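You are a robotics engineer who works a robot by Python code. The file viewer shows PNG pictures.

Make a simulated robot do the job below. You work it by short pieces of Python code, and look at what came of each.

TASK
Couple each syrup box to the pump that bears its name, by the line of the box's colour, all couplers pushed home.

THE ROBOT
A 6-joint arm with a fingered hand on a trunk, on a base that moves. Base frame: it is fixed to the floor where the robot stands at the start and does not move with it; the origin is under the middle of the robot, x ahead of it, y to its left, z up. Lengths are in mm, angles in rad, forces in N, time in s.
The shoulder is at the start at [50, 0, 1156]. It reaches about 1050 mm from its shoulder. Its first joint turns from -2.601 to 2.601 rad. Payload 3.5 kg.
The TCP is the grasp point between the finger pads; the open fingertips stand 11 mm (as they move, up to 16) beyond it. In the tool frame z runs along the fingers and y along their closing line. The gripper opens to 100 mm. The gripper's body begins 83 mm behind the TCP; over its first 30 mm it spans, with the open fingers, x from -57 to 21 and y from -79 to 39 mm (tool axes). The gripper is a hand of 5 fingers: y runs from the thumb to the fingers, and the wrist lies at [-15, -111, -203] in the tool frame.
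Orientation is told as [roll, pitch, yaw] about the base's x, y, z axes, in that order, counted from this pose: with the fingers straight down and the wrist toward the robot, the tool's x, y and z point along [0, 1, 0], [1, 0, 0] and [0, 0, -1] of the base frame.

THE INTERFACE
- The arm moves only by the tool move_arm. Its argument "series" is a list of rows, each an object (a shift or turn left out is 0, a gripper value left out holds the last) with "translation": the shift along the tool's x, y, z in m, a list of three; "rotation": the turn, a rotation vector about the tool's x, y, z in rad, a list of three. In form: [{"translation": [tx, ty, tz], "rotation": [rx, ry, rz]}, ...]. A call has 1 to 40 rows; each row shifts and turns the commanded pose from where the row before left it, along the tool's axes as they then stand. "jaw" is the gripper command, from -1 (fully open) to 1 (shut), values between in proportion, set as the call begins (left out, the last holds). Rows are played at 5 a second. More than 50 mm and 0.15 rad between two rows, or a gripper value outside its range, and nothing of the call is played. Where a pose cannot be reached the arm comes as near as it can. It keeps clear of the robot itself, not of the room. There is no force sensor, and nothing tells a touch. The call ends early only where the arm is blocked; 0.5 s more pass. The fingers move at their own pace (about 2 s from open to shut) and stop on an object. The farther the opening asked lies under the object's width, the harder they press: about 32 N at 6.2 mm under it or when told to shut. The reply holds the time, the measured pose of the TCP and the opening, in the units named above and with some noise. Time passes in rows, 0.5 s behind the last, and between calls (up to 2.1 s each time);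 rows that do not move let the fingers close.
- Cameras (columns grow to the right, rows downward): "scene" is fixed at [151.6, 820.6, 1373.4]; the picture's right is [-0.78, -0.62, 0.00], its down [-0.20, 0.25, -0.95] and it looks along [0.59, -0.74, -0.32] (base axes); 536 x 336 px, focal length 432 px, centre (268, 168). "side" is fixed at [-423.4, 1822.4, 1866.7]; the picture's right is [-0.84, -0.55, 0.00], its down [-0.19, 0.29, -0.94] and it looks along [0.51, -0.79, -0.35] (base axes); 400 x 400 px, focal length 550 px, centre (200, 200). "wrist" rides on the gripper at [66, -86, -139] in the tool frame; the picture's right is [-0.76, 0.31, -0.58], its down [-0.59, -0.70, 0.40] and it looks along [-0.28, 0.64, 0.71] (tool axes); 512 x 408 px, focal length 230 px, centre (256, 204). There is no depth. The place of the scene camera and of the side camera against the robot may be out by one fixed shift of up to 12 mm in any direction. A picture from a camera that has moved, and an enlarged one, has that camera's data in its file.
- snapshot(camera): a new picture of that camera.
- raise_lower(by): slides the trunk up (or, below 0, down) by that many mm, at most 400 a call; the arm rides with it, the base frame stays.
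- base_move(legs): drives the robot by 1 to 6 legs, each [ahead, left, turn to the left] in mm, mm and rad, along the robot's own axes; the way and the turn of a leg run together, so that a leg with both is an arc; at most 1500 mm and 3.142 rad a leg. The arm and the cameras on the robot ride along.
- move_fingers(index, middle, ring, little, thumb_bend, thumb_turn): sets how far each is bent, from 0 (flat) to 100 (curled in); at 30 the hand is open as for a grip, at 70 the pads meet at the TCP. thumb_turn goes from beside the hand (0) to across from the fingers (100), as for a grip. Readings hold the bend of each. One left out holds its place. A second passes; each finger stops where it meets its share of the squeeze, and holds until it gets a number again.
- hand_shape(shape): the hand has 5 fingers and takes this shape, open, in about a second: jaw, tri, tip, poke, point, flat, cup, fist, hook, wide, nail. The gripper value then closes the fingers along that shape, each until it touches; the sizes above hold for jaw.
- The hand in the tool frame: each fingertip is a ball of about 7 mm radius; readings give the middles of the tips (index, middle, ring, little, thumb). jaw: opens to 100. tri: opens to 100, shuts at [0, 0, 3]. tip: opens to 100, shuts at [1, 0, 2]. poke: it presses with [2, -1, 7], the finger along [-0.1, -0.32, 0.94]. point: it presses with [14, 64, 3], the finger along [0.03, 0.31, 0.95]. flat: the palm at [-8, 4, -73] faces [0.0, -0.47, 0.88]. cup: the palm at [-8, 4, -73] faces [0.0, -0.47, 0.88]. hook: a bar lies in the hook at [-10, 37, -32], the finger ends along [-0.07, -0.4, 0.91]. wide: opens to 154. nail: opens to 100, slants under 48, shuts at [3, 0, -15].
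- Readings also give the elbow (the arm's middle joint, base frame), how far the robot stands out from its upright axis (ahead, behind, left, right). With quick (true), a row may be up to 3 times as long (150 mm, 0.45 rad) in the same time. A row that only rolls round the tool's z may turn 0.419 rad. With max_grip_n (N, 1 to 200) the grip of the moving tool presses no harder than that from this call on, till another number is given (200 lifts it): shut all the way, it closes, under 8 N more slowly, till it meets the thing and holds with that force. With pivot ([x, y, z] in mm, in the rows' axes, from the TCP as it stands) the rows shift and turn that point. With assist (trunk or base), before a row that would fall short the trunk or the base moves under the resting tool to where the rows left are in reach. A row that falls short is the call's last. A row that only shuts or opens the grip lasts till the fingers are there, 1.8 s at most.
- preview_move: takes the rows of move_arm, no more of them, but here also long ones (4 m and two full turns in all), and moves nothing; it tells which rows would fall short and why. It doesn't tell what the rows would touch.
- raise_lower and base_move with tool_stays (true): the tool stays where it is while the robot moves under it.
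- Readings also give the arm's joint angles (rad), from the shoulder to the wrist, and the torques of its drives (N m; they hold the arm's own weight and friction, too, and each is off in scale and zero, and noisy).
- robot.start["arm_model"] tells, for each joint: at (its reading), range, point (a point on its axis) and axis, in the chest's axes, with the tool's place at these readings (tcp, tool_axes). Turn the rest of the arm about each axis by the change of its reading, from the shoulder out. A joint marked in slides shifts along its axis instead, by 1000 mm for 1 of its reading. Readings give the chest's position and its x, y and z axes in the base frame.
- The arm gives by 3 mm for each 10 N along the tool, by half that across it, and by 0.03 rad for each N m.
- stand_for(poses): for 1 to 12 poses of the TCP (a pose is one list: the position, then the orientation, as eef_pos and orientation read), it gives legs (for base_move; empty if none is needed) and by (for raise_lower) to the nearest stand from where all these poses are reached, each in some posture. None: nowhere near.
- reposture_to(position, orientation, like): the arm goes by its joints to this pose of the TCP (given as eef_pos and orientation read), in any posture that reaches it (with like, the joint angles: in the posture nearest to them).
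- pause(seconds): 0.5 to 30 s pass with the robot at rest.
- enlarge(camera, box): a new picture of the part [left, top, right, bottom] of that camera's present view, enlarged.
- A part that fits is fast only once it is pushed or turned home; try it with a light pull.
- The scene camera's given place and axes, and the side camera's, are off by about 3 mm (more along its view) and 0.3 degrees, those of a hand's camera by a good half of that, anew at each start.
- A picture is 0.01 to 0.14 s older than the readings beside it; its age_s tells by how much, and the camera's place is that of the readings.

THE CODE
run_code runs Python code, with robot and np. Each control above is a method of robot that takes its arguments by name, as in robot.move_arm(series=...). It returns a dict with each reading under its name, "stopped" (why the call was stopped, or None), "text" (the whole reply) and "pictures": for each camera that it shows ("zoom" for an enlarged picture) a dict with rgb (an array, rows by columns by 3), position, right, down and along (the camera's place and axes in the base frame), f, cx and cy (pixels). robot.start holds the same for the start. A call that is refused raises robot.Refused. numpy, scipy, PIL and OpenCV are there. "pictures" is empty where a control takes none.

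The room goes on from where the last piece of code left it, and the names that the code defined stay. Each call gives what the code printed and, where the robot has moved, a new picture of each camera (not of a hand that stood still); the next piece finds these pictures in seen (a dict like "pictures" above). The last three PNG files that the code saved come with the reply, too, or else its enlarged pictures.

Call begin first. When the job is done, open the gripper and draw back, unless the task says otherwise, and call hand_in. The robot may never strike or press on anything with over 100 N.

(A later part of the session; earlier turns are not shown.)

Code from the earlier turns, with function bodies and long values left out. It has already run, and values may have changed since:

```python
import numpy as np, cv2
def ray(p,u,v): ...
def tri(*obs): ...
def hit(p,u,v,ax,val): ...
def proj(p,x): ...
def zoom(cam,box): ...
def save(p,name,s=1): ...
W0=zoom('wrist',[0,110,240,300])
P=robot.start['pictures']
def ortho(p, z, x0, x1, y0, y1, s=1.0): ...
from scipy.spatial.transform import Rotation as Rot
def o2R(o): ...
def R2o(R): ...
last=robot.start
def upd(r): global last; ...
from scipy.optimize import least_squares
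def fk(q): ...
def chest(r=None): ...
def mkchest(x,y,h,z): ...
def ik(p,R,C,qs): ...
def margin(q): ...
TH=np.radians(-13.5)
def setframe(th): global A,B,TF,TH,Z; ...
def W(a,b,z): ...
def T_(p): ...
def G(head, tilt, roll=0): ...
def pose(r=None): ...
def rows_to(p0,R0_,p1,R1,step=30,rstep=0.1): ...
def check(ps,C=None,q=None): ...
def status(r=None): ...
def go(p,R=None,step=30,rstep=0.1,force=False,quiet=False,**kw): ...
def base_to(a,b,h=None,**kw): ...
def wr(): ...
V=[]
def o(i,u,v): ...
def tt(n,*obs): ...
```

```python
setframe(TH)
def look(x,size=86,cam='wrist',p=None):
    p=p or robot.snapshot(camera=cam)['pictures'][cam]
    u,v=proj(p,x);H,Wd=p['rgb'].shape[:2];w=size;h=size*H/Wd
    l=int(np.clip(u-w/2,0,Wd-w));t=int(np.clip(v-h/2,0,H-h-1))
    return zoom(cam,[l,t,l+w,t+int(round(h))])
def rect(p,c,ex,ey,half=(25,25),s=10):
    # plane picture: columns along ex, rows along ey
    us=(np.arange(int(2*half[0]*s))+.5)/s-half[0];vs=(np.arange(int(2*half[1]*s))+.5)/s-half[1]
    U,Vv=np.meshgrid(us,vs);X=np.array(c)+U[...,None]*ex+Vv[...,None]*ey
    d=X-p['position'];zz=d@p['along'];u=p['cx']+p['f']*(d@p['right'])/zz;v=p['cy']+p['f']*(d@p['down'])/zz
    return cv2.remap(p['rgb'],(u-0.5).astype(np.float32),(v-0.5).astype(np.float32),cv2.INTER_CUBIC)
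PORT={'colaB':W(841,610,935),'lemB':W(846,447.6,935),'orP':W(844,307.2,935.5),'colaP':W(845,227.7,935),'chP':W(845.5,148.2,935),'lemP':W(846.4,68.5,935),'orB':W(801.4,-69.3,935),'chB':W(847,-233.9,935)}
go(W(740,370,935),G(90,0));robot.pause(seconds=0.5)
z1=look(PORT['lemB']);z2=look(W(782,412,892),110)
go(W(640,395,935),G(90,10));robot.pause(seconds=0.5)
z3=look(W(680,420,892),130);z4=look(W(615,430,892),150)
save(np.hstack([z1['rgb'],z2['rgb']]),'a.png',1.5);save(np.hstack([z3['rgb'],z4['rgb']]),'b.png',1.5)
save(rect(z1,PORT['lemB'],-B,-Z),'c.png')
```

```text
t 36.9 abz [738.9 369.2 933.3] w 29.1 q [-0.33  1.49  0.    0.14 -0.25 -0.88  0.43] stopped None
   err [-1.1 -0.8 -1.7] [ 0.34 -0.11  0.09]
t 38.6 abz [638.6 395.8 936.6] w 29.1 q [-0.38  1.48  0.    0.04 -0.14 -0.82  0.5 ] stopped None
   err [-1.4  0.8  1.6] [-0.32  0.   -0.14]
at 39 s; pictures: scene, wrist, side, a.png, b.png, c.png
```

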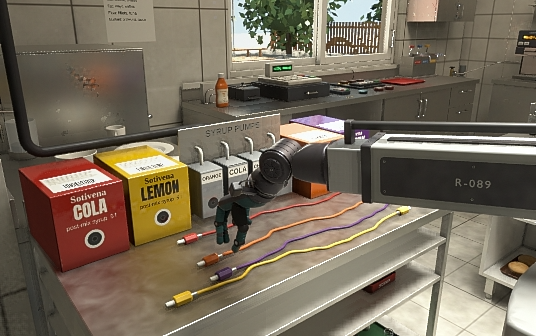

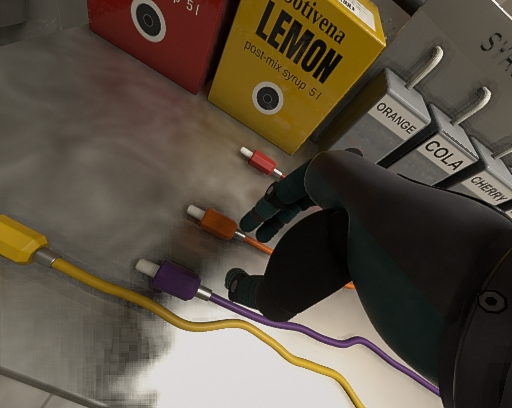

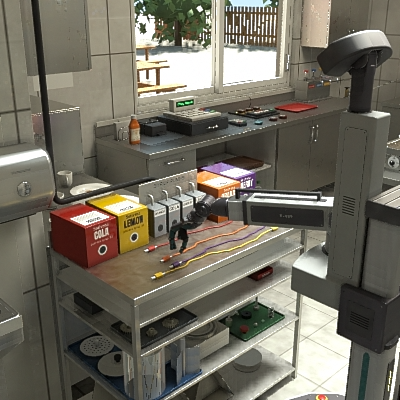

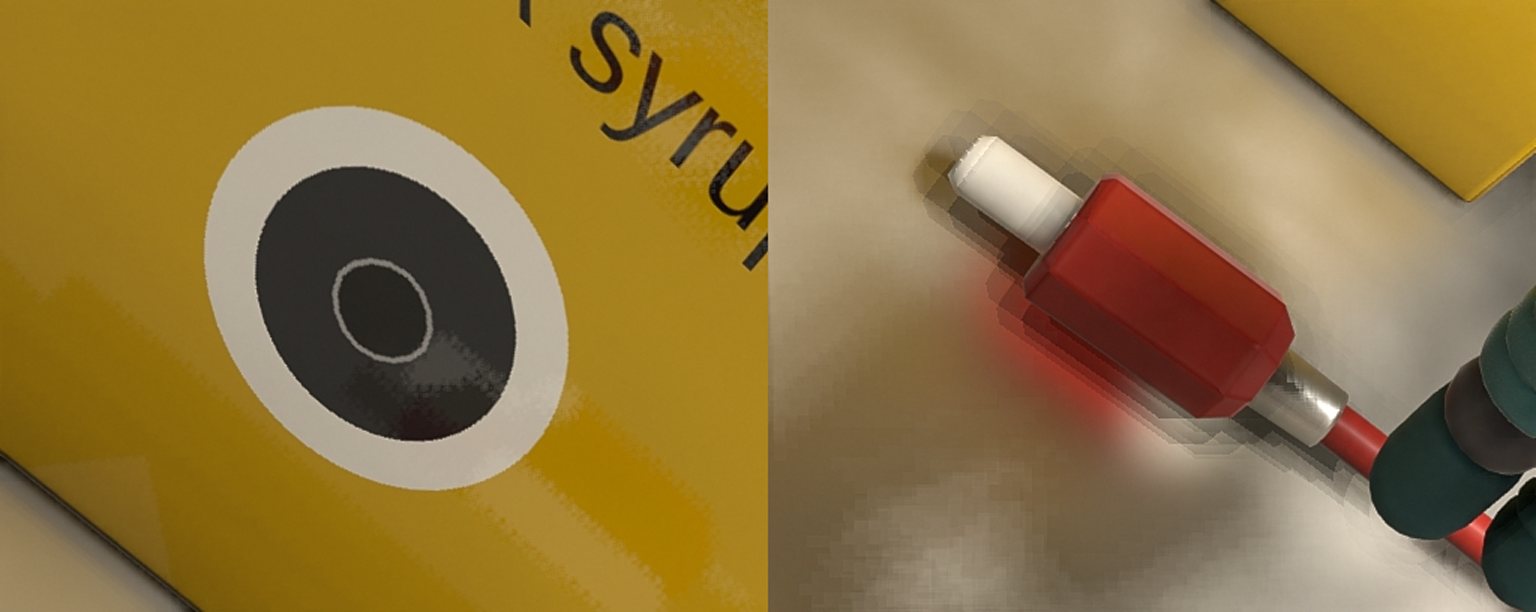

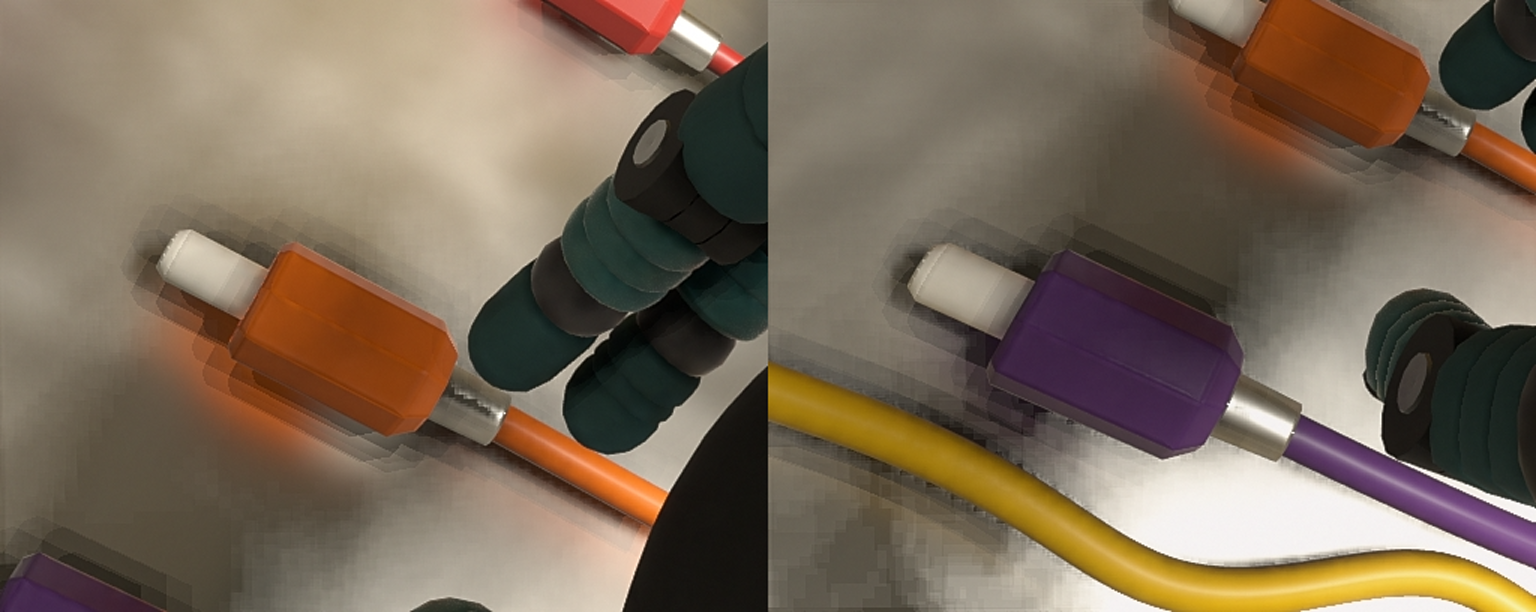

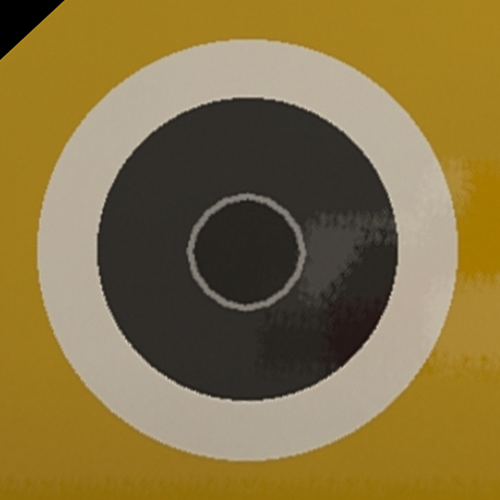

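```python
OBS={'colaB':((839,1060),(533,690),(880,1052)),'lemB':((845,1060),(372,523),(880,1052)),'orB':((800,1020),(-146,6),(880,1052)),'chB':((845,1060),(-309,-159),(880,1052)),
'pumps':((844,910),(36,340),(880,1027)),'pipes':((865,910),(60,315),(880,1072)),'panel':((898,910),(15,360),(880,1120))}
HS=[((9,22,3),8),((-9,22,3),8),((0,-22,3),8),((9,35,-25),11),((-9,35,-25),11),((0,-38,-15),11),((0,-45,-45),16),((10,25,-75),14),((-20,25,-75),16),((-44,20,-70),14),((-30,25,-35),12),((-45,20,-38),12),((-33,-16,-49),9),((-15,-20,-100),38),((-15,-50,-125),42),((-15,-80,-165),45),((-15,-111,-203),55),((66,-86,-139),28)]
def clear(p,R,skip=()):
    best=(1e9,None)
    for i,(c,r) in enumerate(HS):
        if i in skip: continue
        x=T_(p+R@np.array(c))
        for n,bx in OBS.items():
            bx=np.array(bx);d=np.linalg.norm(np.maximum(0,np.maximum(bx[:,0]-x,x-bx[:,1])))-r
            if d<best[0]: best=(round(d,1),n,i)
    return best
_go=go
def go(p,R=None,minclear=3,**kw):
    p0,Rc=pose();R=Rc if R is None else R
    _,ps=rows_to(p0,Rc,np.array(p,float),R,10,0.05)
    c=min((clear(*x) for x in ps),key=lambda t:t[0])
    if c[0]<minclear: raise Exception('clearance %s'%(c,))
    return _go(p,R,**kw)
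from scipy.ndimage import map_coordinates,gaussian_filter
def fitport(p,c,n=None,show=None,R_=15.0):
    n=A if n is None else n;ex=np.cross(n,Z);ex/=np.linalg.norm(ex);c=np.array(c,float)
    for it in range(3):
        im=rect(p,c,ex,-Z,(25,25),10).astype(float);g=gaussian_filter(im.max(2),1.5)
        ang=np.linspace(0,2*np.pi,180,endpoint=False);w=[4.5,2.0,1.0][it];rr=np.arange((R_-w)*10,(R_+w)*10,0.25)
        prof=map_coordinates(g,[249.5+np.outer(np.sin(ang),rr),249.5+np.outer(np.cos(ang),rr)],order=1)
        dg=np.gradient(prof,axis=1);k=dg.argmax(1);st=dg.max(1);ok=st>0.3*np.median(st)
        pts=np.c_[np.cos(ang)*rr[k],np.sin(ang)*rr[k]][ok]/10
        s=least_squares(lambda x:np.hypot(pts[:,0]-x[0],pts[:,1]-x[1])-x[2],[0,0,R_],loss='cauchy',f_scale=0.15)
        c=c+ex*s.x[0]-Z*s.x[1]
    res=np.abs(s.fun);good=(res<0.25).sum()/180
    im=rect(p,c,ex,-Z,(25,25),5).copy();cv2.circle(im,(int(124.5*16),int(124.5*16)),int(s.x[2]*5*16),(0,255,0),1,cv2.LINE_AA,4)
    return c,s.x[2],good,im
c,r_,g_,im=fitport(z1,PORT['lemB']);print(T_(c),r_,g_)
ims=[rect(z,W(*c),-B,-A,(45,25),8) for z,c in [(z2,(782,412,892)),(z3,(680,420,892)),(z4,(615,430,892))]]
save(np.vstack(ims),'a.png')
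go(W(680,420,990),G(45,20));go(W(740,420,970),G(0,20));robot.pause(seconds=.5)
for i in range(4):
    r=upd(robot.move_arm(series=[{'translation':[0,0.001,0]}]));print(T_(pose()[0]),r['orientation'],r['joint torques'])
for i in range(4):
    r=upd(robot.move_arm(series=[{'translation':[0,-0.001,0]}]));print(T_(pose()[0]),r['orientation'],r['joint torques'])
for i in range(3):
    r=upd(robot.move_arm(series=[{}]));print(T_(pose()[0]),r['orientation'],r['joint torques'])
```

```text
[846.    447.848 935.071] 15.071893996316732 1.0
t 41.2 abz [681.  418.2 991. ] w 29.1 q [-0.52  1.56  0.    0.09 -0.6  -1.12  1.57] stopped None
   err [ 1.  -1.8  1. ] [ 0.32 -0.24  0.06]
t 43.1 abz [739.3 421.6 969.8] w 29.1 q [-0.55  1.53  0.    0.24 -0.71 -1.63  2.24] stopped None
   err [-0.7  1.6 -0.2] [0.17 0.29 0.02]
[740.551 420.702 969.5  ] [0.344, 0.003, -1.802] [-0.29, 15.77, 0.73, -0.03, -0.34, -0.31, 0.01]
[740.134 420.294 969.3  ] [0.344, 0.001, -1.802] [0.34, 15.59, 0.94, 0.09, -0.42, -0.25, -0.02]
[740.52  417.404 968.7  ] [0.344, 0.003, -1.802] [-0.95, 16.02, 1.22, 0.53, -0.38, -0.32, 0.05]
[741.235 416.136 970.   ] [0.344, 0.001, -1.802] [0.01, 16.25, 0.89, -0.2, -0.3, -0.35, 0.04]
[739.691 416.999 970.5  ] [0.344, 0.001, -1.802] [-0.62, 15.4, 0.55, 0.63, -0.34, -0.37, 0.03]
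[740.033 417.287 970.3  ] [0.344, 0.001, -1.802] [-0.47, 15.9, 1.11, 0.41, -0.34, -0.44, 0.07]
[741.266 419.434 969.4  ] [0.344, 0.001, -1.802] [-0.99, 16.45, 1.11, -0.2, -0.33, -0.3, -0.01]
[741.562 419.917 969.1  ] [0.344, 0.001, -1.802] [-1.19, 15.48, 1.19, -0.37, -0.3, -0.32, 0.05]
[741.562 419.917 969.1  ] [0.344, 0.001, -1.802] [-0.7, 16.44, 1.3, -0.38, -0.32, -0.32, 0.04]
[741.562 419.917 969.1  ] [0.344, 0.001, -1.802] [-0.79, 16.81, 1.42, 0.13, -0.4, -0.34, 0.03]
[741.562 419.917 969.1  ] [0.344, 0.001, -1.802] [-0.6, 15.93, 0.86, -0.32, -0.34, -0.32, -0.01]
at 48 s; pictures: scene, wrist, side, a.png
```

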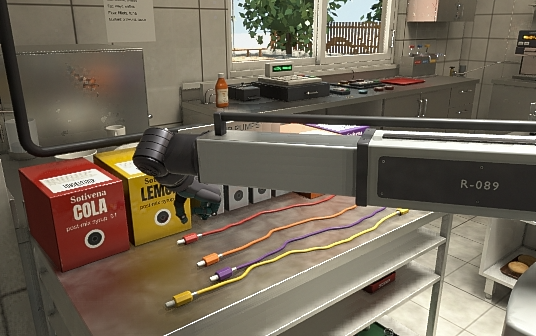

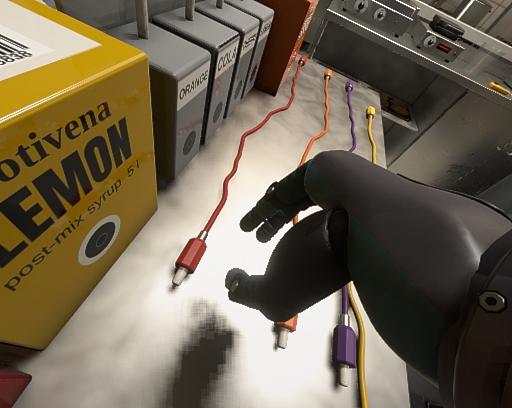

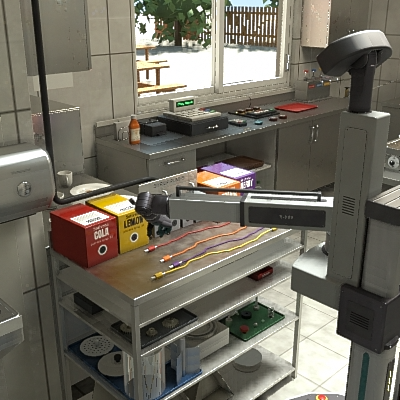

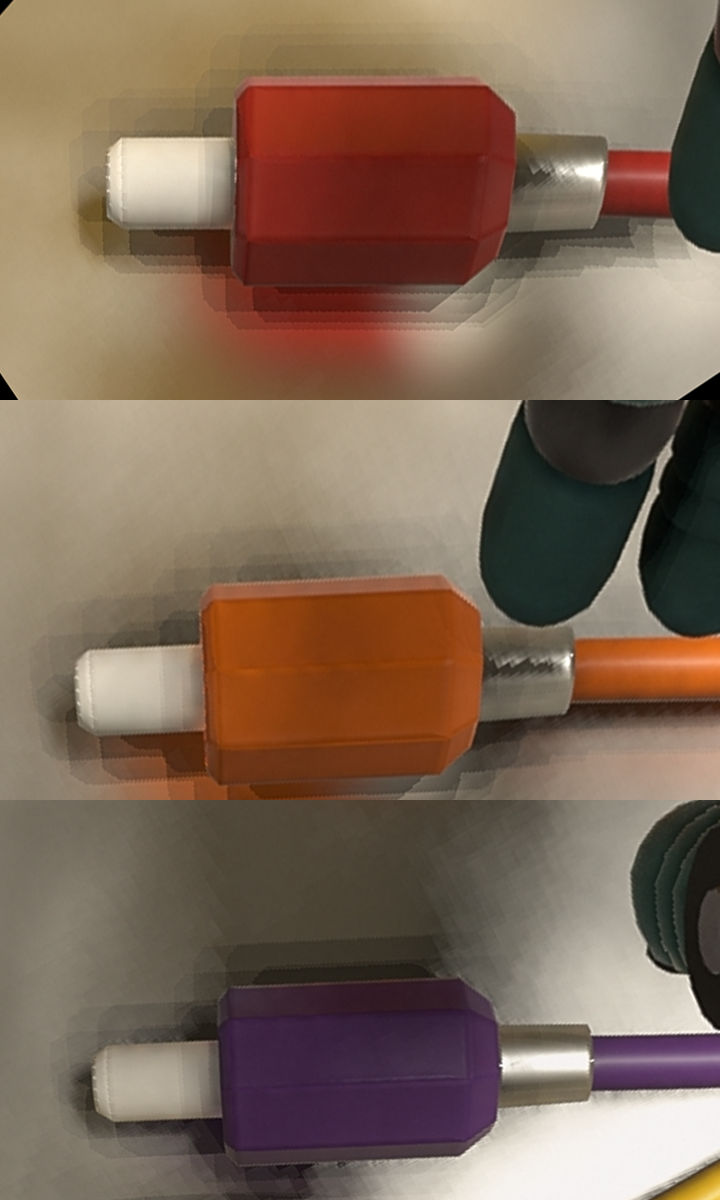

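```python
CMD=list(pose());RES=[]
def resync():
    CMD[:]=list(pose());RES.clear()
def resid():
    p,R=pose();return np.r_[T_(p-CMD[0]),np.degrees(TF.T@Rot.from_matrix(R@CMD[1].T).as_rotvec())]
def go(p,R=None,step=30,rstep=0.1,minclear=3,skip=(),quiet=False,settle=0,**kw):
    p0,Rc=CMD;R=Rc if R is None else R;p=np.array(p,float)
    _,ps=rows_to(p0,Rc,p,R,10,0.05)
    c=min((clear(*x,skip=skip) for x in ps),key=lambda t:t[0])
    if c[0]<minclear: raise Exception('clearance %s'%(c,))
    rows,ps=rows_to(p0,Rc,p,R,step,rstep)
    m,qs=check(ps)
    if m<0.02: print(qs);raise Exception('out of reach %.2f'%m)
    rows+= [{}]*settle
    for i in range(0,len(rows),40):
        r=upd(robot.move_arm(series=rows[i:i+40],**kw))
        if r['stopped']:
            print('STOPPED',r['text']);resync();raise Exception('stopped')
    CMD[:]=[p,R];e=resid();RES.append(e)
    if not quiet: print('t',r['clock'],'cmd',T_(p).round(1),'res',e.round(1),'w',r['grip_width'],'q',np.array(r['joint angles']).round(2))
    return r
def recenter(n=8):
    e=np.mean(RES[-n:],0);CMD[0]=CMD[0]+TF@e[:3];CMD[1]=Rot.from_rotvec(TF@np.radians(e[3:])).as_matrix()@CMD[1];RES.clear();print('recentered',e.round(2))
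_base_to=base_to
def base_to(*a,**k):
    r=_base_to(*a,**k);upd(robot.pause(seconds=0.5));resync();return r
CAL=[]
def camT(p): return np.array([p['right'],p['down'],p['along']]).T
def view_ports(names,thr=0.6):
    full=wr();p,R=pose();out=[]
    for n in names:
        u,v=proj(full,PORT[n]);d=PORT[n]-full['position'];dist=np.linalg.norm(d)
        if d@full['along']<0 or not(25<u<487 and 25<v<383) or dist>420 or d@A/dist<0.25: continue
        z=look(PORT[n],86,p=full)
        try: c,r_,g_,im=fitport(z,PORT[n])
        except Exception as ex: continue
        if g_>thr and abs(r_-15)<0.6:
            CAL.append(dict(n=n,z=z,c=c,r=r_,g=g_,p=p,R=R,cmd=(CMD[0].copy(),CMD[1].copy()),base=last['robot x, y, heading']));out.append((n,T_(c).round(1).tolist(),round(r_,2),round(g_,2)))
    print('   cam in tool',(R.T@(full['position']-p)).round(2),out)
for p,R in [((760,430,940),G(0,25)),((760,330,940),G(0,15)),((770,250,940),G(0,30)),((730,250,960),G(45,20)),((760,200,940),G(90,0)),((740,120,950),G(110,-10)),((760,60,940),G(45,0)),((760,130,940),G(0,20)),((740,60,940),G(0,30)),((700,-70,950),G(0,20)),((700,-130,950),G(50,10)),((700,-170,950),G(90,0)),((720,-290,950),G(70,0)),((750,-250,950),G(0,20))]:
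    go(W(*p),R,settle=2);view_ports(PORT.keys())
```

```text
t 49.0 cmd [760. 430. 940.] res [-1.8  1.7 -0.8 -0.2  0.   0.1] w 29.1 q [-0.56  1.48  0.    0.25 -0.76 -1.54  2.33]
   cam in tool [  65.29  -85.83 -140.29] [('lemB', [846.0, 449.4, 937.3], np.float64(14.87), np.float64(1.0))]
t 50.3 cmd [760. 330. 940.] res [-4.   0.3 -1.2 -0.1 -0.2 -0.1] w 29.1 q [-0.42  1.5   0.    0.23 -0.69 -1.57  2.11]
   cam in tool [  64.86  -86.58 -140.06] []
t 51.5 cmd [770. 250. 940.] res [-2.1  1.7 -1.4 -0.1  0.1  0.1] w 29.1 q [-0.33  1.45  0.    0.17 -0.81 -1.31  2.25]
   cam in tool [  64.48  -85.71 -140.88] [('orP', [844.0, 309.2, 940.2], np.float64(14.59), np.float64(1.0)), ('colaP', [845.0, 230.7, 939.2], np.float64(14.65), np.float64(1.0)), ('chP', [845.5, 152.3, 939.1], np.float64(14.62), np.float64(0.99)), ('lemP', [846.4, 72.7, 938.2], np.float64(14.66), np.float64(0.89))]
t 53.8 cmd [730. 250. 960.] res [-1.7 -0.2  0.4 -0.1 -0.3 -0.3] w 29.1 q [-0.21  1.5   0.    0.08 -0.47 -0.92  1.3 ]
   cam in tool [  66.76  -85.66 -138.72] [('orP', [844.0, 308.6, 938.1], np.float64(14.74), np.float64(1.0)), ('colaP', [845.0, 229.7, 937.3], np.float64(14.77), np.float64(1.0)), ('chP', [845.5, 150.9, 937.0], np.float64(14.76), np.float64(1.0)), ('lemP', [846.4, 71.5, 936.3], np.float64(14.75), np.float64(0.94))]
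t 56.1 cmd [760. 200. 940.] res [-1.5  1.2  1.4 -0.2  0.  -0.4] w 29.1 q [-0.05  1.5   0.    0.12 -0.05 -0.86  0.08]
   cam in tool [  65.3   -85.95 -139.2 ] [('orP', [844.0, 306.8, 937.0], np.float64(14.88), np.float64(1.0)), ('colaP', [845.0, 227.6, 936.4], np.float64(14.91), np.float64(1.0))]
t 57.4 cmd [740. 120. 950.] res [-2.3  1.4 -0.4  0.  -0.   0.1] w 29.1 q [ 0.09  1.52  0.    0.1   0.17 -0.87 -0.56]
   cam in tool [  65.32  -87.44 -138.59] [('orP', [844.0, 306.2, 933.4], np.float64(14.97), np.float64(1.0)), ('colaP', [845.0, 226.9, 932.9], np.float64(15.01), np.float64(1.0)), ('orB', [801.4, -72.7, 931.2], np.float64(15.18), np.float64(1.0))]
t 60.3 cmd [760.  60. 940.] res [-3.3 -1.1  2.1 -0.1 -0.2 -0.1] w 29.1 q [ 0.04  1.51  0.    0.14 -0.49 -1.05  0.9 ]
   cam in tool [  65.99  -86.83 -138.48] [('chP', [845.5, 148.0, 936.2], np.float64(14.96), np.float64(1.0)), ('lemP', [846.4, 67.8, 935.1], np.float64(15.02), np.float64(1.0))]
t 62.8 cmd [760. 130. 940.] res [-1.2  0.5  0.4 -0.1 -0.2  0. ] w 29.1 q [-0.14  1.48  0.    0.16 -0.72 -1.31  1.96]
   cam in tool [  63.93  -87.56 -140.02] [('chP', [845.5, 151.4, 938.2], np.float64(14.62), np.float64(1.0)), ('lemP', [846.4, 72.4, 937.1], np.float64(14.66), np.float64(1.0))]
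t 63.8 cmd [740.  60. 940.] res [-1.3  0.3  0.6 -0.   0.2  0.3] w 29.1 q [-0.03  1.44  0.    0.1  -0.76 -1.09  2.02]
   cam in tool [  65.5   -86.4  -139.84] [('chP', [845.5, 148.3, 939.6], np.float64(14.64), np.float64(0.72)), ('lemP', [846.4, 70.2, 939.0], np.float64(14.63), np.float64(1.0)), ('orB', [801.4, -64.9, 938.8], np.float64(14.65), np.float64(0.9))]
t 65.3 cmd [700. -70. 950.] res [-1.  -1.5  0.7 -0.1 -0.1 -0.1] w 29.1 q [ 0.2   1.49  0.    0.1  -0.65 -1.11  1.68]
   cam in tool [  64.99  -86.4  -139.87] [('orB', [801.4, -69.7, 933.9], np.float64(15.15), np.float64(1.0)), ('chB', [847.0, -228.3, 937.1], np.float64(14.95), np.float64(0.61))]
t 68.2 cmd [ 700. -130.  950.] res [-2.6  0.9  0.2  0.1 -0.1 -0. ] w 29.1 q [ 0.44  1.51  0.    0.11 -0.03 -0.84  0.34]
   cam in tool [  66.52  -85.92 -140.42] [('orB', [801.4, -69.5, 935.4], np.float64(15.13), np.float64(1.0)), ('chB', [847.0, -229.5, 937.0], np.float64(14.88), np.float64(0.99))]
t 70.4 cmd [ 700. -170.  950.] res [-2.7  0.3  0.9 -0.1  0.1  0. ] w 29.1 q [ 0.56  1.52  0.    0.16  0.39 -0.99 -0.68]
   cam in tool [  66.8   -86.91 -139.68] [('orB', [801.4, -71.3, 934.0], np.float64(15.23), np.float64(1.0))]
t 72.0 cmd [ 720. -290.  950.] res [-3.7  0.7 -1.1 -0.  -0.2 -0.1] w 29.1 q [ 0.64  1.52  0.    0.22  0.22 -0.91 -0.37]
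   cam in tool [  64.47  -86.93 -139.  ] [('chB', [847.0, -233.0, 933.5], np.float64(15.13), np.float64(1.0))]
t 75.0 cmd [ 750. -250.  950.] res [-1.7  0.8  0.8 -0.2 -0.3 -0.4] w 29.1 q [ 0.44  1.5   0.    0.2  -0.55 -0.98  1.45]
   cam in tool [  62.43  -85.69 -139.01] [('chB', [847.0, -231.3, 935.6], np.float64(14.86), np.float64(1.0))]
at 75 s; pictures: scene, wrist, side, 138_zoom.png, 141_zoom.png, 144_zoom.png
```

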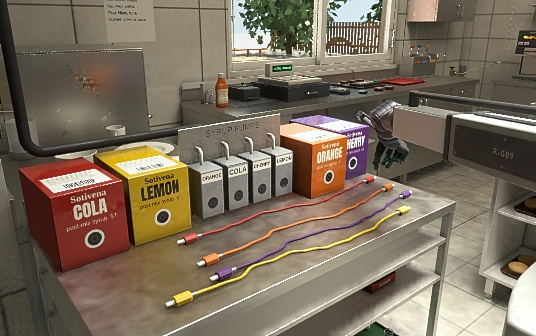

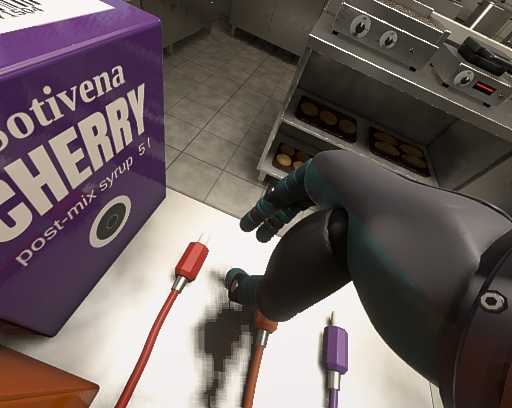

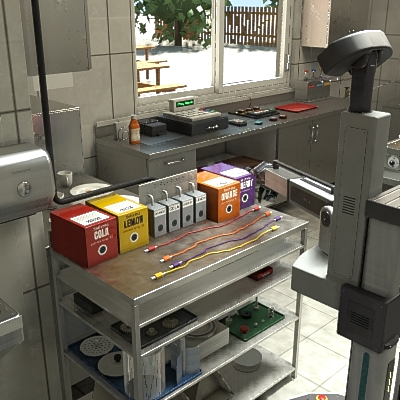

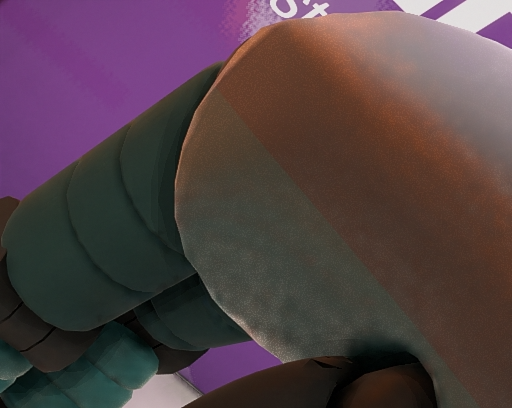

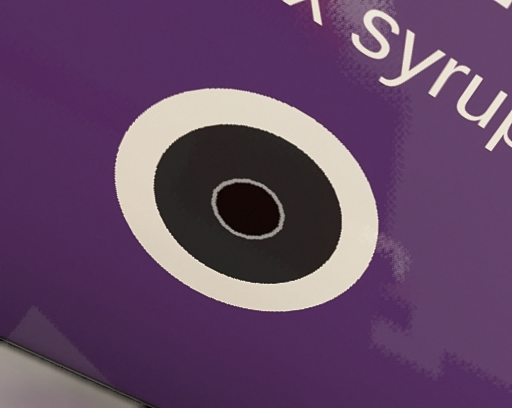

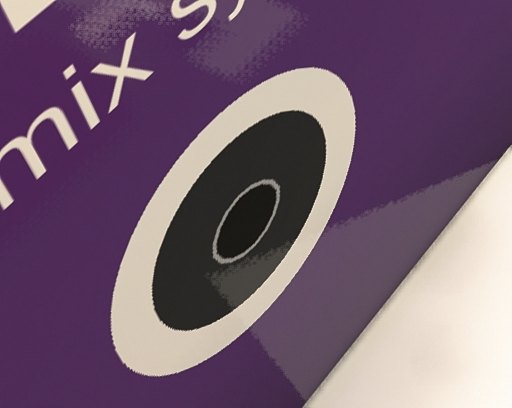

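```python
full=robot.start['pictures']['wrist'];p_,R_=pose(robot.start)
RCT=np.mean([c['R'].T@camT(c['z']) for c in CAL],0);u_,_,v_=np.linalg.svd(RCT);RCT=u_@v_
PCT=np.array([66,-86,-139.])
print(RCT.T)
names=sorted(set(c['n'] for c in CAL))
def obs_cam(c): return camT(c['z']).T@(c['c']-c['z']['position'])*15/c['r']
def ba(mode,show=True):
    def f(x):
        out=[]
        Rx=Rot.from_rotvec(x[3:6]/200).as_matrix()
        for c in CAL:
            if mode=='cmd': p,R=c['cmd'];p=p+W(-2.2,.5,.1);R=Rot.from_rotvec(x[7:10]/200).as_matrix()@R
            elif mode=='eef': p,R=c['p'],c['R']
            else: R=camT(c['z'])@RCT.T;p=c['z']['position']-R@PCT
            X=p+R@(PCT+x[:3]+Rx@RCT@(obs_cam(c)*(1+x[6]/200)))
            i=names.index(c['n']);out.append(T_(X-PORT[c['n']])-x[10+3*i:13+3*i])
        return np.r_[np.ravel(out),x[:3]*0.3,x[3:6]*0.8,x[6]*.3,x[7:10]*.5]
    s=least_squares(f,np.zeros(10+3*len(names)),loss='soft_l1');e=s.fun[:3*len(CAL)].reshape(-1,3)
    print(mode,'rms',e.std(0),'x',s.x[:10].round(2))
    for i,n in enumerate(names): print('  ',n,(T_(PORT[n])+s.x[10+3*i:13+3*i]).round(1))
    return s,e
for m in ['eef','cam','cmd']: s,e=ba(m)
for c,ee in zip(CAL,e): print(c['n'],T_(c['cmd'][0]).round(0),ee.round(1))
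```

```text
[[-0.757  0.307 -0.577]
 [-0.589 -0.703  0.399]
 [-0.283  0.641  0.713]]
eef rms [0.647 0.899 0.795] x [ 0.35  1.78  0.5  -0.41 -0.76  0.65  0.19 -0.   -0.    0.  ]
   chB [ 849.1 -233.5  934.6]
   chP [848.9 145.8 934. ]
   colaP [848.5 226.7 934.1]
   lemB [847.4 446.3 934.4]
   lemP [849.5  65.2 933.4]
   orB [801.9 -71.6 934.3]
   orP [848.1 306.8 934.4]
cam rms [0.723 0.764 0.834] x [ 1.23  1.14  0.04 -0.48 -1.57  0.86 -0.11  0.    0.    0.  ]
   chB [ 847.  -233.   935.5]
   chP [847.3 146.6 935.1]
   colaP [847.  226.6 935. ]
   lemB [846.3 447.3 935.9]
   lemP [847.7  66.2 934.6]
   orB [800.4 -71.  935.8]
   orP [846.7 306.5 935.2]
cmd rms [0.628 1.316 0.648] x [-0.09  0.04 -2.51 -0.58 -0.22  0.06  0.17 -0.6  -0.86 -0.09]
   chB [ 848.6 -232.2  938.2]
   chP [847.6 147.4 937.1]
   colaP [846.7 227.3 937.6]
   lemB [846.  446.6 938.7]
   lemP [848.3  66.8 936.6]
   orB [800.5 -70.5 937.5]
   orP [846.  307.3 937.8]
lemB [760. 430. 940.] [ 0.  0. -0.]
orP [770. 250. 940.] [ 1.1 -0.3  1. ]
colaP [770. 250. 940.] [ 0.8 -0.7  0.9]
chP [770. 250. 940.] [ 0.3 -1.4  0.9]
lemP [770. 250. 940.] [ 0.  -1.9  1. ]
orP [730. 250. 960.] [-0.7  0.7 -0.5]
colaP [730. 250. 960.] [-0.3  0.5 -0.5]
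chP [730. 250. 960.] [-0.3  0.2 -0.2]
lemP [730. 250. 960.] [ 0.3 -0.1 -0.3]
orP [760. 200. 940.] [-1.  -0.3  0.3]
colaP [760. 200. 940.] [-0.7 -0.2  0.2]
orP [740. 120. 950.] [ 0.7  0.  -0.7]
colaP [740. 120. 950.] [ 0.3  0.3 -0.4]
orB [740. 120. 950.] [ 0.5  1.3 -0. ]
chP [760.  60. 940.] [0.2 1.5 0. ]
lemP [760.  60. 940.] [ 0.2  2.1 -0. ]
chP [760. 130. 940.] [ 0.1 -0.1 -1.1]
lemP [760. 130. 940.] [-0.  -0.2 -0.9]
chP [740.  60. 940.] [-0.3 -0.   0.2]
lemP [740.  60. 940.] [-0.5  0.4  0.2]
orB [740.  60. 940.] [ 0.3 -0.4 -0.7]
orB [700. -70. 950.] [-1.   3.1 -0.4]
chB [700. -70. 950.] [-1.9  4.4  0.1]
orB [ 700. -130.  950.] [-0.2 -0.6  0.5]
chB [ 700. -130.  950.] [-0.1 -0.8 -0.1]
orB [ 700. -170.  950.] [ 0.1 -2.   0.6]
chB [ 720. -290.  950.] [ 0.4 -0.4  1.3]
chB [ 750. -250.  950.] [ 0.9  0.  -1.3]
at 75 s; pictures: none, as the robot has not moved
```

```python
PORT.update({'lemB':W(846.8,446.8,935),'orP':W(847.3,306.7,935),'colaP':W(847.6,226.7,935),'chP':W(848,146.5,935),'lemP':W(848.4,66.2,935),'orB':W(801.1,-71.3,935),'chB':W(848,-233.2,935)})
from scipy.spatial import ConvexHull
DIM=dict(R=11.9,L=17.0,c1=1.2,c2=4.0,R2=8.8,rn=4.9,Ln=33.0,cn=1.5,rn2=3.8,rf=5.0,rf2=4.6,Lf=28.5)
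def ring(x,r,n,ph=0):
    a=np.arange(n)*2*np.pi/n+ph;return np.c_[np.full(n,x),r*np.cos(a),r*np.sin(a)]
def parts(D):
    ph=np.pi/8
    return [np.vstack([ring(D['L']-1,D['rn'],32),ring(D['Ln']-D['cn'],D['rn'],32),ring(D['Ln'],D['rn2'],32)]),
      np.vstack([ring(D['L'],D['R']-D['c1'],8,ph),ring(D['L']-D['c1'],D['R'],8,ph),ring(-D['L']+D['c2'],D['R'],8,ph),ring(-D['L'],D['R2'],8,ph)]),
      np.vstack([ring(-D['L']+1,D['rf'],32),ring(-D['Lf'],D['rf2'],32)])]
def pj(p,X):
    d=X-p['position'];zz=d@p['along'];return np.c_[p['cx']+p['f']*(d@p['right'])/zz,p['cy']+p['f']*(d@p['down'])/zz]
def samples(p,c,R,D,sp=5,use=(0,1,2)):
    PS=parts(D);uv=[pj(p,c+x@R.T) for x in PS];H=[ConvexHull(u) for u in uv];out=[]
    for k in use:
        vs=H[k].vertices;acc=0
        for i,j in zip(vs,np.roll(vs,-1)):
            e=uv[k][j]-uv[k][i];L=np.linalg.norm(e);n=np.array([e[1],-e[0]])/max(L,1e-9)
            s=acc
            while s<L:
                t=s/L;q=uv[k][i]+t*e;s+=sp
                if any(m!=k and (H[m].equations[:,:2]@q+H[m].equations[:,2]).max()<3 for m in range(3)): continue
                out.append((k,i,j,t,n[0],n[1]))
            acc=s-L
    return np.array(out)
def spts(S,D):
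    PS=parts(D);off=np.cumsum([0]+[len(x) for x in PS]);X=np.vstack(PS);k=S[:,0].astype(int)
    return X[off[k]+S[:,1].astype(int)]*(1-S[:,3:4])+X[off[k]+S[:,2].astype(int)]*S[:,3:4]
def edges(p,uv,N,w,dark=True):
    lab=cv2.GaussianBlur(cv2.cvtColor(p['rgb'],cv2.COLOR_RGB2LAB).astype(np.float32),(0,0),1.0)
    ts=np.arange(-w,w+.01,0.25);U=uv[:,0:1]-.5+N[:,0:1]*ts;Vv=uv[:,1:2]-.5+N[:,1:2]*ts
    pr=np.stack([map_coordinates(lab[...,i],[Vv,U],order=1,mode='nearest') for i in range(3)],-1)
    g=np.linalg.norm(np.gradient(pr,axis=1)*[0.6,1,1],axis=-1)*4
    g2=g*np.exp(-0.5*(ts/(w*0.9))**2);k=g2.argmax(1);st=g[np.arange(len(k)),k]
    ok=(st>1.5)&(k>0)&(k<len(ts)-1)&(uv[:,0]>3)&(uv[:,1]>3)&(uv[:,0]<lab.shape[1]-3)&(uv[:,1]<lab.shape[0]-3)
    ui=uv+N*(ts[k]-3)[:,None]-.5
    col=np.stack([map_coordinates(p['rgb'][...,i].astype(float),[ui[:,1],ui[:,0]],order=1,mode='nearest') for i in range(3)],-1)
    finger=(col[:,0]<col[:,1]-3)|((col.max(1)<70)&(col.max(1)-col.min(1)<12))
    return uv+N*ts[k][:,None],ok&~finger
def fitc(views,c,R,D=None,free=(),prior=(5,5,5,3,3,6),ws=(14,8,5,3,3),use=(0,1,2),zfix=None):
    # prior: sigma of shift along the coupler's axes (mm) and of turn about them (deg)
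    D=dict(D or DIM);c0=np.array(c,float);R0_=R.copy();x=np.zeros(6+len(free));D0=dict(D)
    def unpack(x):
        Dd=dict(D0)
        for i,k in enumerate(free): Dd[k]=D0[k]+x[6+i]
        return c0+R0_@x[:3],R0_@Rot.from_rotvec(np.radians(x[3:6])).as_matrix(),Dd
    for w in ws:
        c,R,D=unpack(x);data=[]
        for p in views:
            S=samples(p,c,R,D,use=use);uv=pj(p,c+spts(S,D)@R.T);tg,ok=edges(p,uv,S[:,4:6],w);data.append((p,S[ok],tg[ok]))
        def f(x):
            c,R,D=unpack(x)
            return np.concatenate([((pj(p,c+spts(S,D)@R.T)-tg)*S[:,4:6]).sum(1) for p,S,tg in data])
        sc_=max(0.7,w/5)
        def F(x):
            r=f(x);r=np.sign(r)*sc_*np.sqrt(np.log1p((r/sc_)**2))
            return np.r_[r,2*x[:6]/np.array(prior),x[6:]*1.0,[] if zfix is None else [(unpack(x)[0][2]-zfix)*20]]
        x=least_squares(F,x).x
    c,R,D=unpack(x);r=f(x);ims=[]
    for p,S,tg in data:
        im=cv2.resize(p['rgb'],None,fx=1.5,fy=1.5,interpolation=cv2.INTER_CUBIC)
        for X in parts(D):
            u=pj(p,c+X@R.T);h=u[ConvexHull(u).vertices];cv2.polylines(im,[((h*1.5-.5)*16).astype(np.int32)],True,(0,255,0),1,cv2.LINE_AA,4)
        for t in tg: cv2.circle(im,(int(t[0]*1.5),int(t[1]*1.5)),1,(0,80,255),-1)
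        ims.append(im)
    return dict(c=c,R=R,D=D,med=np.median(np.abs(r)),n=int((np.abs(r)<1).sum()),N=len(r),ims=ims)
def CR(head):
    return TF@Rot.from_euler('z',np.radians(head)).as_matrix()
def desc(c,R):
    ax=T_(R[:,0]);return 'c %s head %.1f pitch %.1f roll %.1f'%(T_(c).round(1),np.degrees(np.arctan2(ax[1],ax[0])),np.degrees(np.arcsin(ax[2])),np.degrees(np.arcsin(R[2,1])))
ims=[]
for z,c,h in [(z2,(784,410,892),90),(z3,(669.5,422.5,892),92),(z4,(606,430,892),90)]:
    F=fitc([z],W(*c),CR(h),free=list(DIM)[:1]+list(DIM)[2:],prior=(5,5,5,1,1,6),zfix=891);print(desc(F['c'],F['R']),F['med'],F['n'],F['N'],{k:round(float(v),2) for k,v in F['D'].items()});ims+=F['ims']
save(np.hstack(ims[:2]),'a.png');save(ims[2],'b.png')
```

```text
c [784.3 410.8 891. ] head 89.2 pitch -0.1 roll 0.1 0.4099147024454164 111 145 {'R': 10.43, 'L': 17.0, 'c1': 1.7, 'c2': 3.06, 'R2': 7.59, 'rn': 4.65, 'Ln': 32.51, 'cn': 1.73, 'rn2': 3.61, 'rf': 4.51, 'rf2': 3.87, 'Lf': 28.78}
c [670.4 422.7 891. ] head 92.8 pitch 0.1 roll 0.0 0.24006287507215798 110 121 {'R': 10.91, 'L': 17.0, 'c1': 1.8, 'c2': 4.27, 'R2': 7.64, 'rn': 4.63, 'Ln': 32.65, 'cn': 1.93, 'rn2': 3.52, 'rf': 5.05, 'rf2': 4.85, 'Lf': 28.7}
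c [606.1 430.4 891. ] head 92.5 pitch 0.0 roll -0.0 0.24193609261981158 125 131 {'R': 11.0, 'L': 17.0, 'c1': 1.62, 'c2': 4.15, 'R2': 7.69, 'rn': 4.67, 'Ln': 32.79, 'cn': 1.95, 'rn2': 3.22, 'rf': 5.15, 'rf2': 4.67, 'Lf': 28.74}
at 75 s; pictures: a.png, b.png
```

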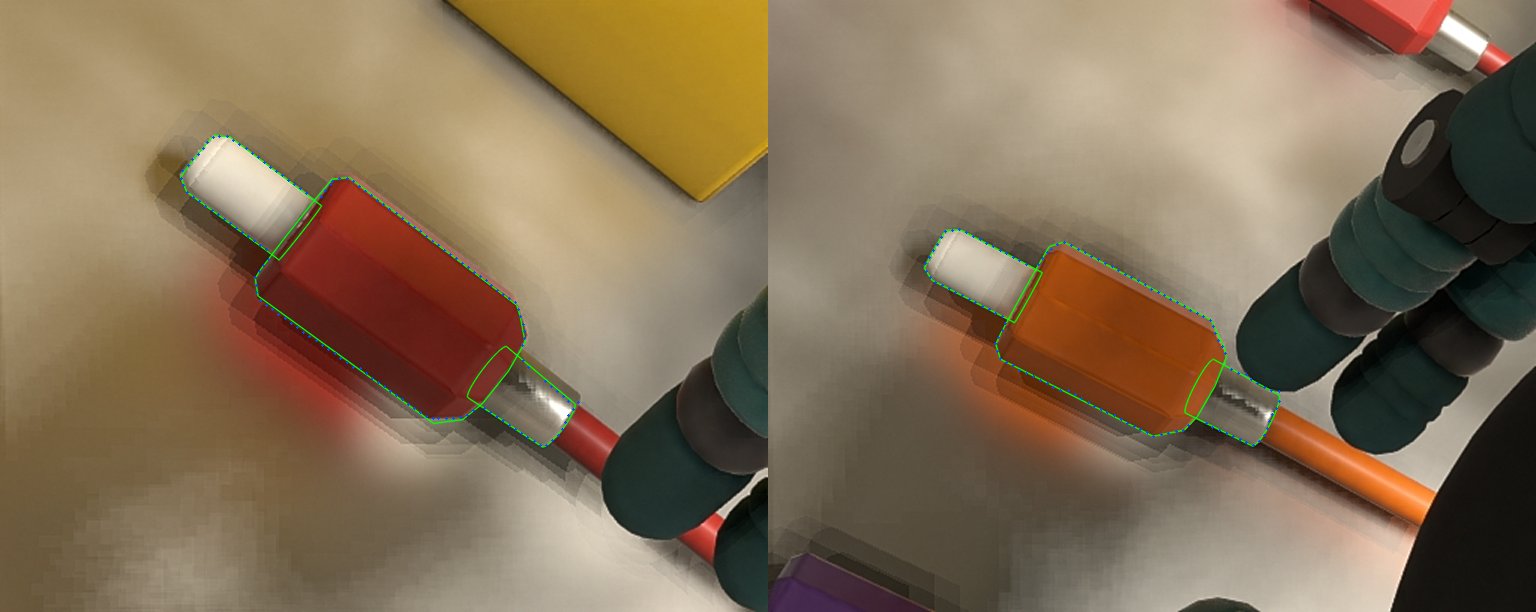

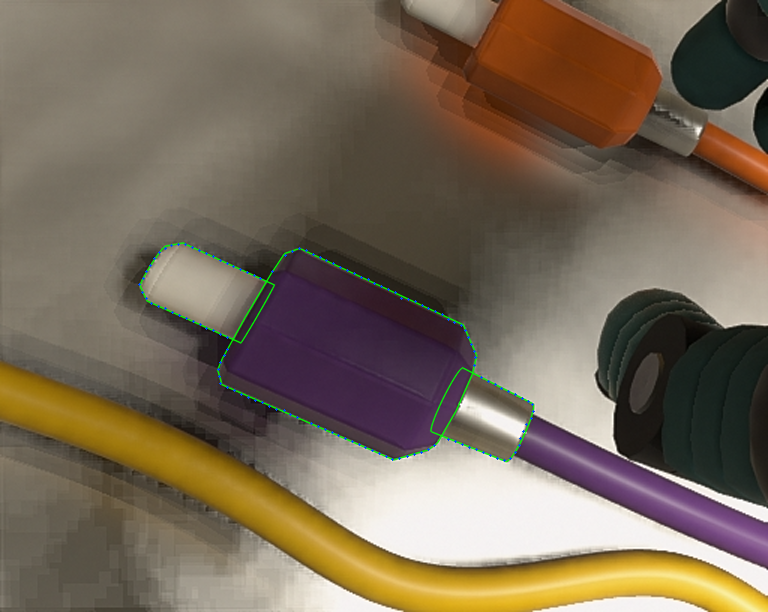

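```python
DIM.update(R=10.95,c1=1.7,c2=4.2,R2=7.65,rn=4.65,Ln=32.7,cn=1.9,rn2=3.35,rf=5.1,rf2=4.7,Lf=28.7)
recenter()
def avgpose(z,p,R):
    Rc=camT(z)@RCT.T;pc=z['position']-Rc@PCT
    Rm=R@Rot.from_rotvec(0.5*Rot.from_matrix(R.T@Rc).as_rotvec()).as_matrix()
    return (p+pc)/2,Rm
go(W(700,-100,980),G(45,15));go(W(720,330,980),G(90,10))
base_to(0,330)
VC=[]
for p,R in [((760,400,930),G(90,15)),((770,370,925),G(110,0)),((770,430,935),G(60,25)),((750,430,935),G(20,20)),((730,450,935),G(0,20)),((740,380,950),G(90,30)),((740,470,940),G(120,-15)),((750,540,940),G(90,0)),((760,580,940),G(45,10)),((770,610,935),G(0,25)),((730,610,935),G(0,15))]:
    go(W(*p),R,settle=2);view_ports(PORT.keys())
    if p[1]<460: VC.append((look(W(784.3,410.8,891),110),*pose()))
save(np.hstack([v[0]['rgb'] for v in VC[:3]]),'a.png');save(np.hstack([v[0]['rgb'] for v in VC[3:]]),'b.png');save(CAL[-1]['z'],'c.png')
```

```text
recentered [-2.19  0.12  0.58 -0.07 -0.1  -0.04]
t 77.1 cmd [ 700. -100.  980.] res [-0.4  0.4 -0.1 -0.2 -0.   0.2] w 29.1 q [ 0.4   1.55  0.    0.09 -0.05 -0.86  0.5 ]
t 81.2 cmd [720. 330. 980.] res [ 0.3  0.1  0.  -0.3  0.1 -0.1] w 29.1 q [-0.22  1.56  0.    0.1  -0.   -0.9   0.29]
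base [ -5.057 327.776   0.   ] -0.229 None
t 82.8 abz [719.5 502.3 981.2] w 29.1 q [-0.22  1.56  0.    0.1  -0.   -0.9   0.28] stopped None
t 85.5 cmd [760. 400. 930.] res [-1.9  1.   2.8 -0.  -0.2 -0.3] w 29.1 q [-0.    1.47  0.    0.12  0.27 -0.82 -0.02]
   cam in tool [  65.56  -86.63 -138.85] [('lemB', [846.8, 447.8, 933.7], np.float64(15.26), np.float64(1.0))]
t 87.0 cmd [770. 370. 925.] res [-0.2 -1.   1.9 -0.1 -0.3 -0.3] w 29.1 q [ 0.02  1.48  0.    0.15  0.28 -0.88 -0.47]
   cam in tool [  66.66  -87.33 -138.64] [('lemB', [846.8, 446.1, 933.6], np.float64(15.23), np.float64(1.0))]
t 89.5 cmd [770. 430. 935.] res [-0.6  1.7  1.7  0.  -0.4 -0.3] w 29.1 q [-0.12  1.45  0.    0.11 -0.16 -0.69  0.88]
   cam in tool [  65.32  -86.58 -138.39] [('lemB', [846.8, 448.4, 932.8], np.float64(15.23), np.float64(1.0)), ('chP', [848.0, 147.9, 932.7], np.float64(14.96), np.float64(0.98))]
t 91.6 cmd [750. 430. 935.] res [ 0.5 -0.4  2.1 -0.3 -0.2 -0.2] w 29.1 q [-0.29  1.47  0.    0.14 -0.69 -1.18  1.82]
   cam in tool [  65.41  -89.32 -138.6 ] [('lemB', [846.8, 448.4, 933.5], np.float64(15.16), np.float64(1.0)), ('orP', [847.3, 308.3, 933.9], np.float64(14.98), np.float64(0.99)), ('colaP', [847.6, 228.6, 934.1], np.float64(14.94), np.float64(0.91)), ('chP', [848.0, 148.9, 934.3], np.float64(14.89), np.float64(0.78))]
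t 93.2 cmd [730. 450. 935.] res [-0.8  1.5  0.7  0.1 -0.2 -0.1] w 29.1 q [-0.37  1.48  0.    0.17 -0.72 -1.46  2.14]
   cam in tool [  64.44  -85.74 -140.19] [('lemB', [846.8, 446.6, 933.0], np.float64(15.26), np.float64(1.0)), ('orP', [847.3, 305.3, 932.9], np.float64(15.13), np.float64(0.97)), ('colaP', [847.6, 224.6, 932.8], np.float64(15.11), np.float64(0.92))]
t 97.2 cmd [740. 380. 950.] res [-1.9 -1.6  1.3  0.1 -0.2 -0.1] w 29.1 q [ 0.11  1.46  0.    0.11  0.64 -0.89 -0.19]
   cam in tool [  68.18  -85.51 -137.73] [('lemB', [846.8, 448.6, 933.9], np.float64(15.21), np.float64(1.0))]
t 99.6 cmd [740. 470. 940.] res [ 0.3 -0.4  0.5 -0.1 -0.4 -0.1] w 29.1 q [-0.2   1.5   0.    0.11 -0.01 -0.8  -0.4 ]
   cam in tool [  68.83  -86.2  -140.26] [('orP', [847.3, 306.4, 933.7], np.float64(15.09), np.float64(1.0))]
t 101.5 cmd [750. 540. 940.] res [ 0.4  1.3  0.9  0.2 -0.1 -0.3] w 29.1 q [-0.32  1.51  0.    0.15 -0.25 -0.9   0.42]
   cam in tool [  66.44  -87.53 -138.78] []
t 103.8 cmd [760. 580. 940.] res [ 1.   1.6  1.4 -0.2 -0.3 -0.2] w 29.1 q [-0.45  1.5   0.    0.19 -0.61 -1.18  1.45]
   cam in tool [  65.24  -86.44 -139.45] [('orP', [847.3, 309.9, 935.2], np.float64(14.58), np.float64(0.63))]
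t 106.1 cmd [770. 610. 935.] res [-0.1  0.4  1.3 -0.2 -0.2 -0.3] w 29.1 q [-0.56  1.48  0.    0.26 -0.76 -1.54  2.34]
   cam in tool [  65.06  -86.03 -139.1 ] [('lemB', [846.8, 451.7, 936.1], np.float64(14.67), np.float64(0.69))]
t 106.9 cmd [730. 610. 935.] res [-0.2  2.6  0.8  0.1 -0.2 -0.2] w 29.1 q [-0.56  1.49  0.    0.26 -0.67 -1.66  2.23]
   cam in tool [  64.57  -87.03 -138.11] [('lemB', [846.8, 452.5, 936.1], np.float64(14.77), np.float64(0.96))]
at 107 s; pictures: scene, wrist, side, a.png, b.png, c.png
```

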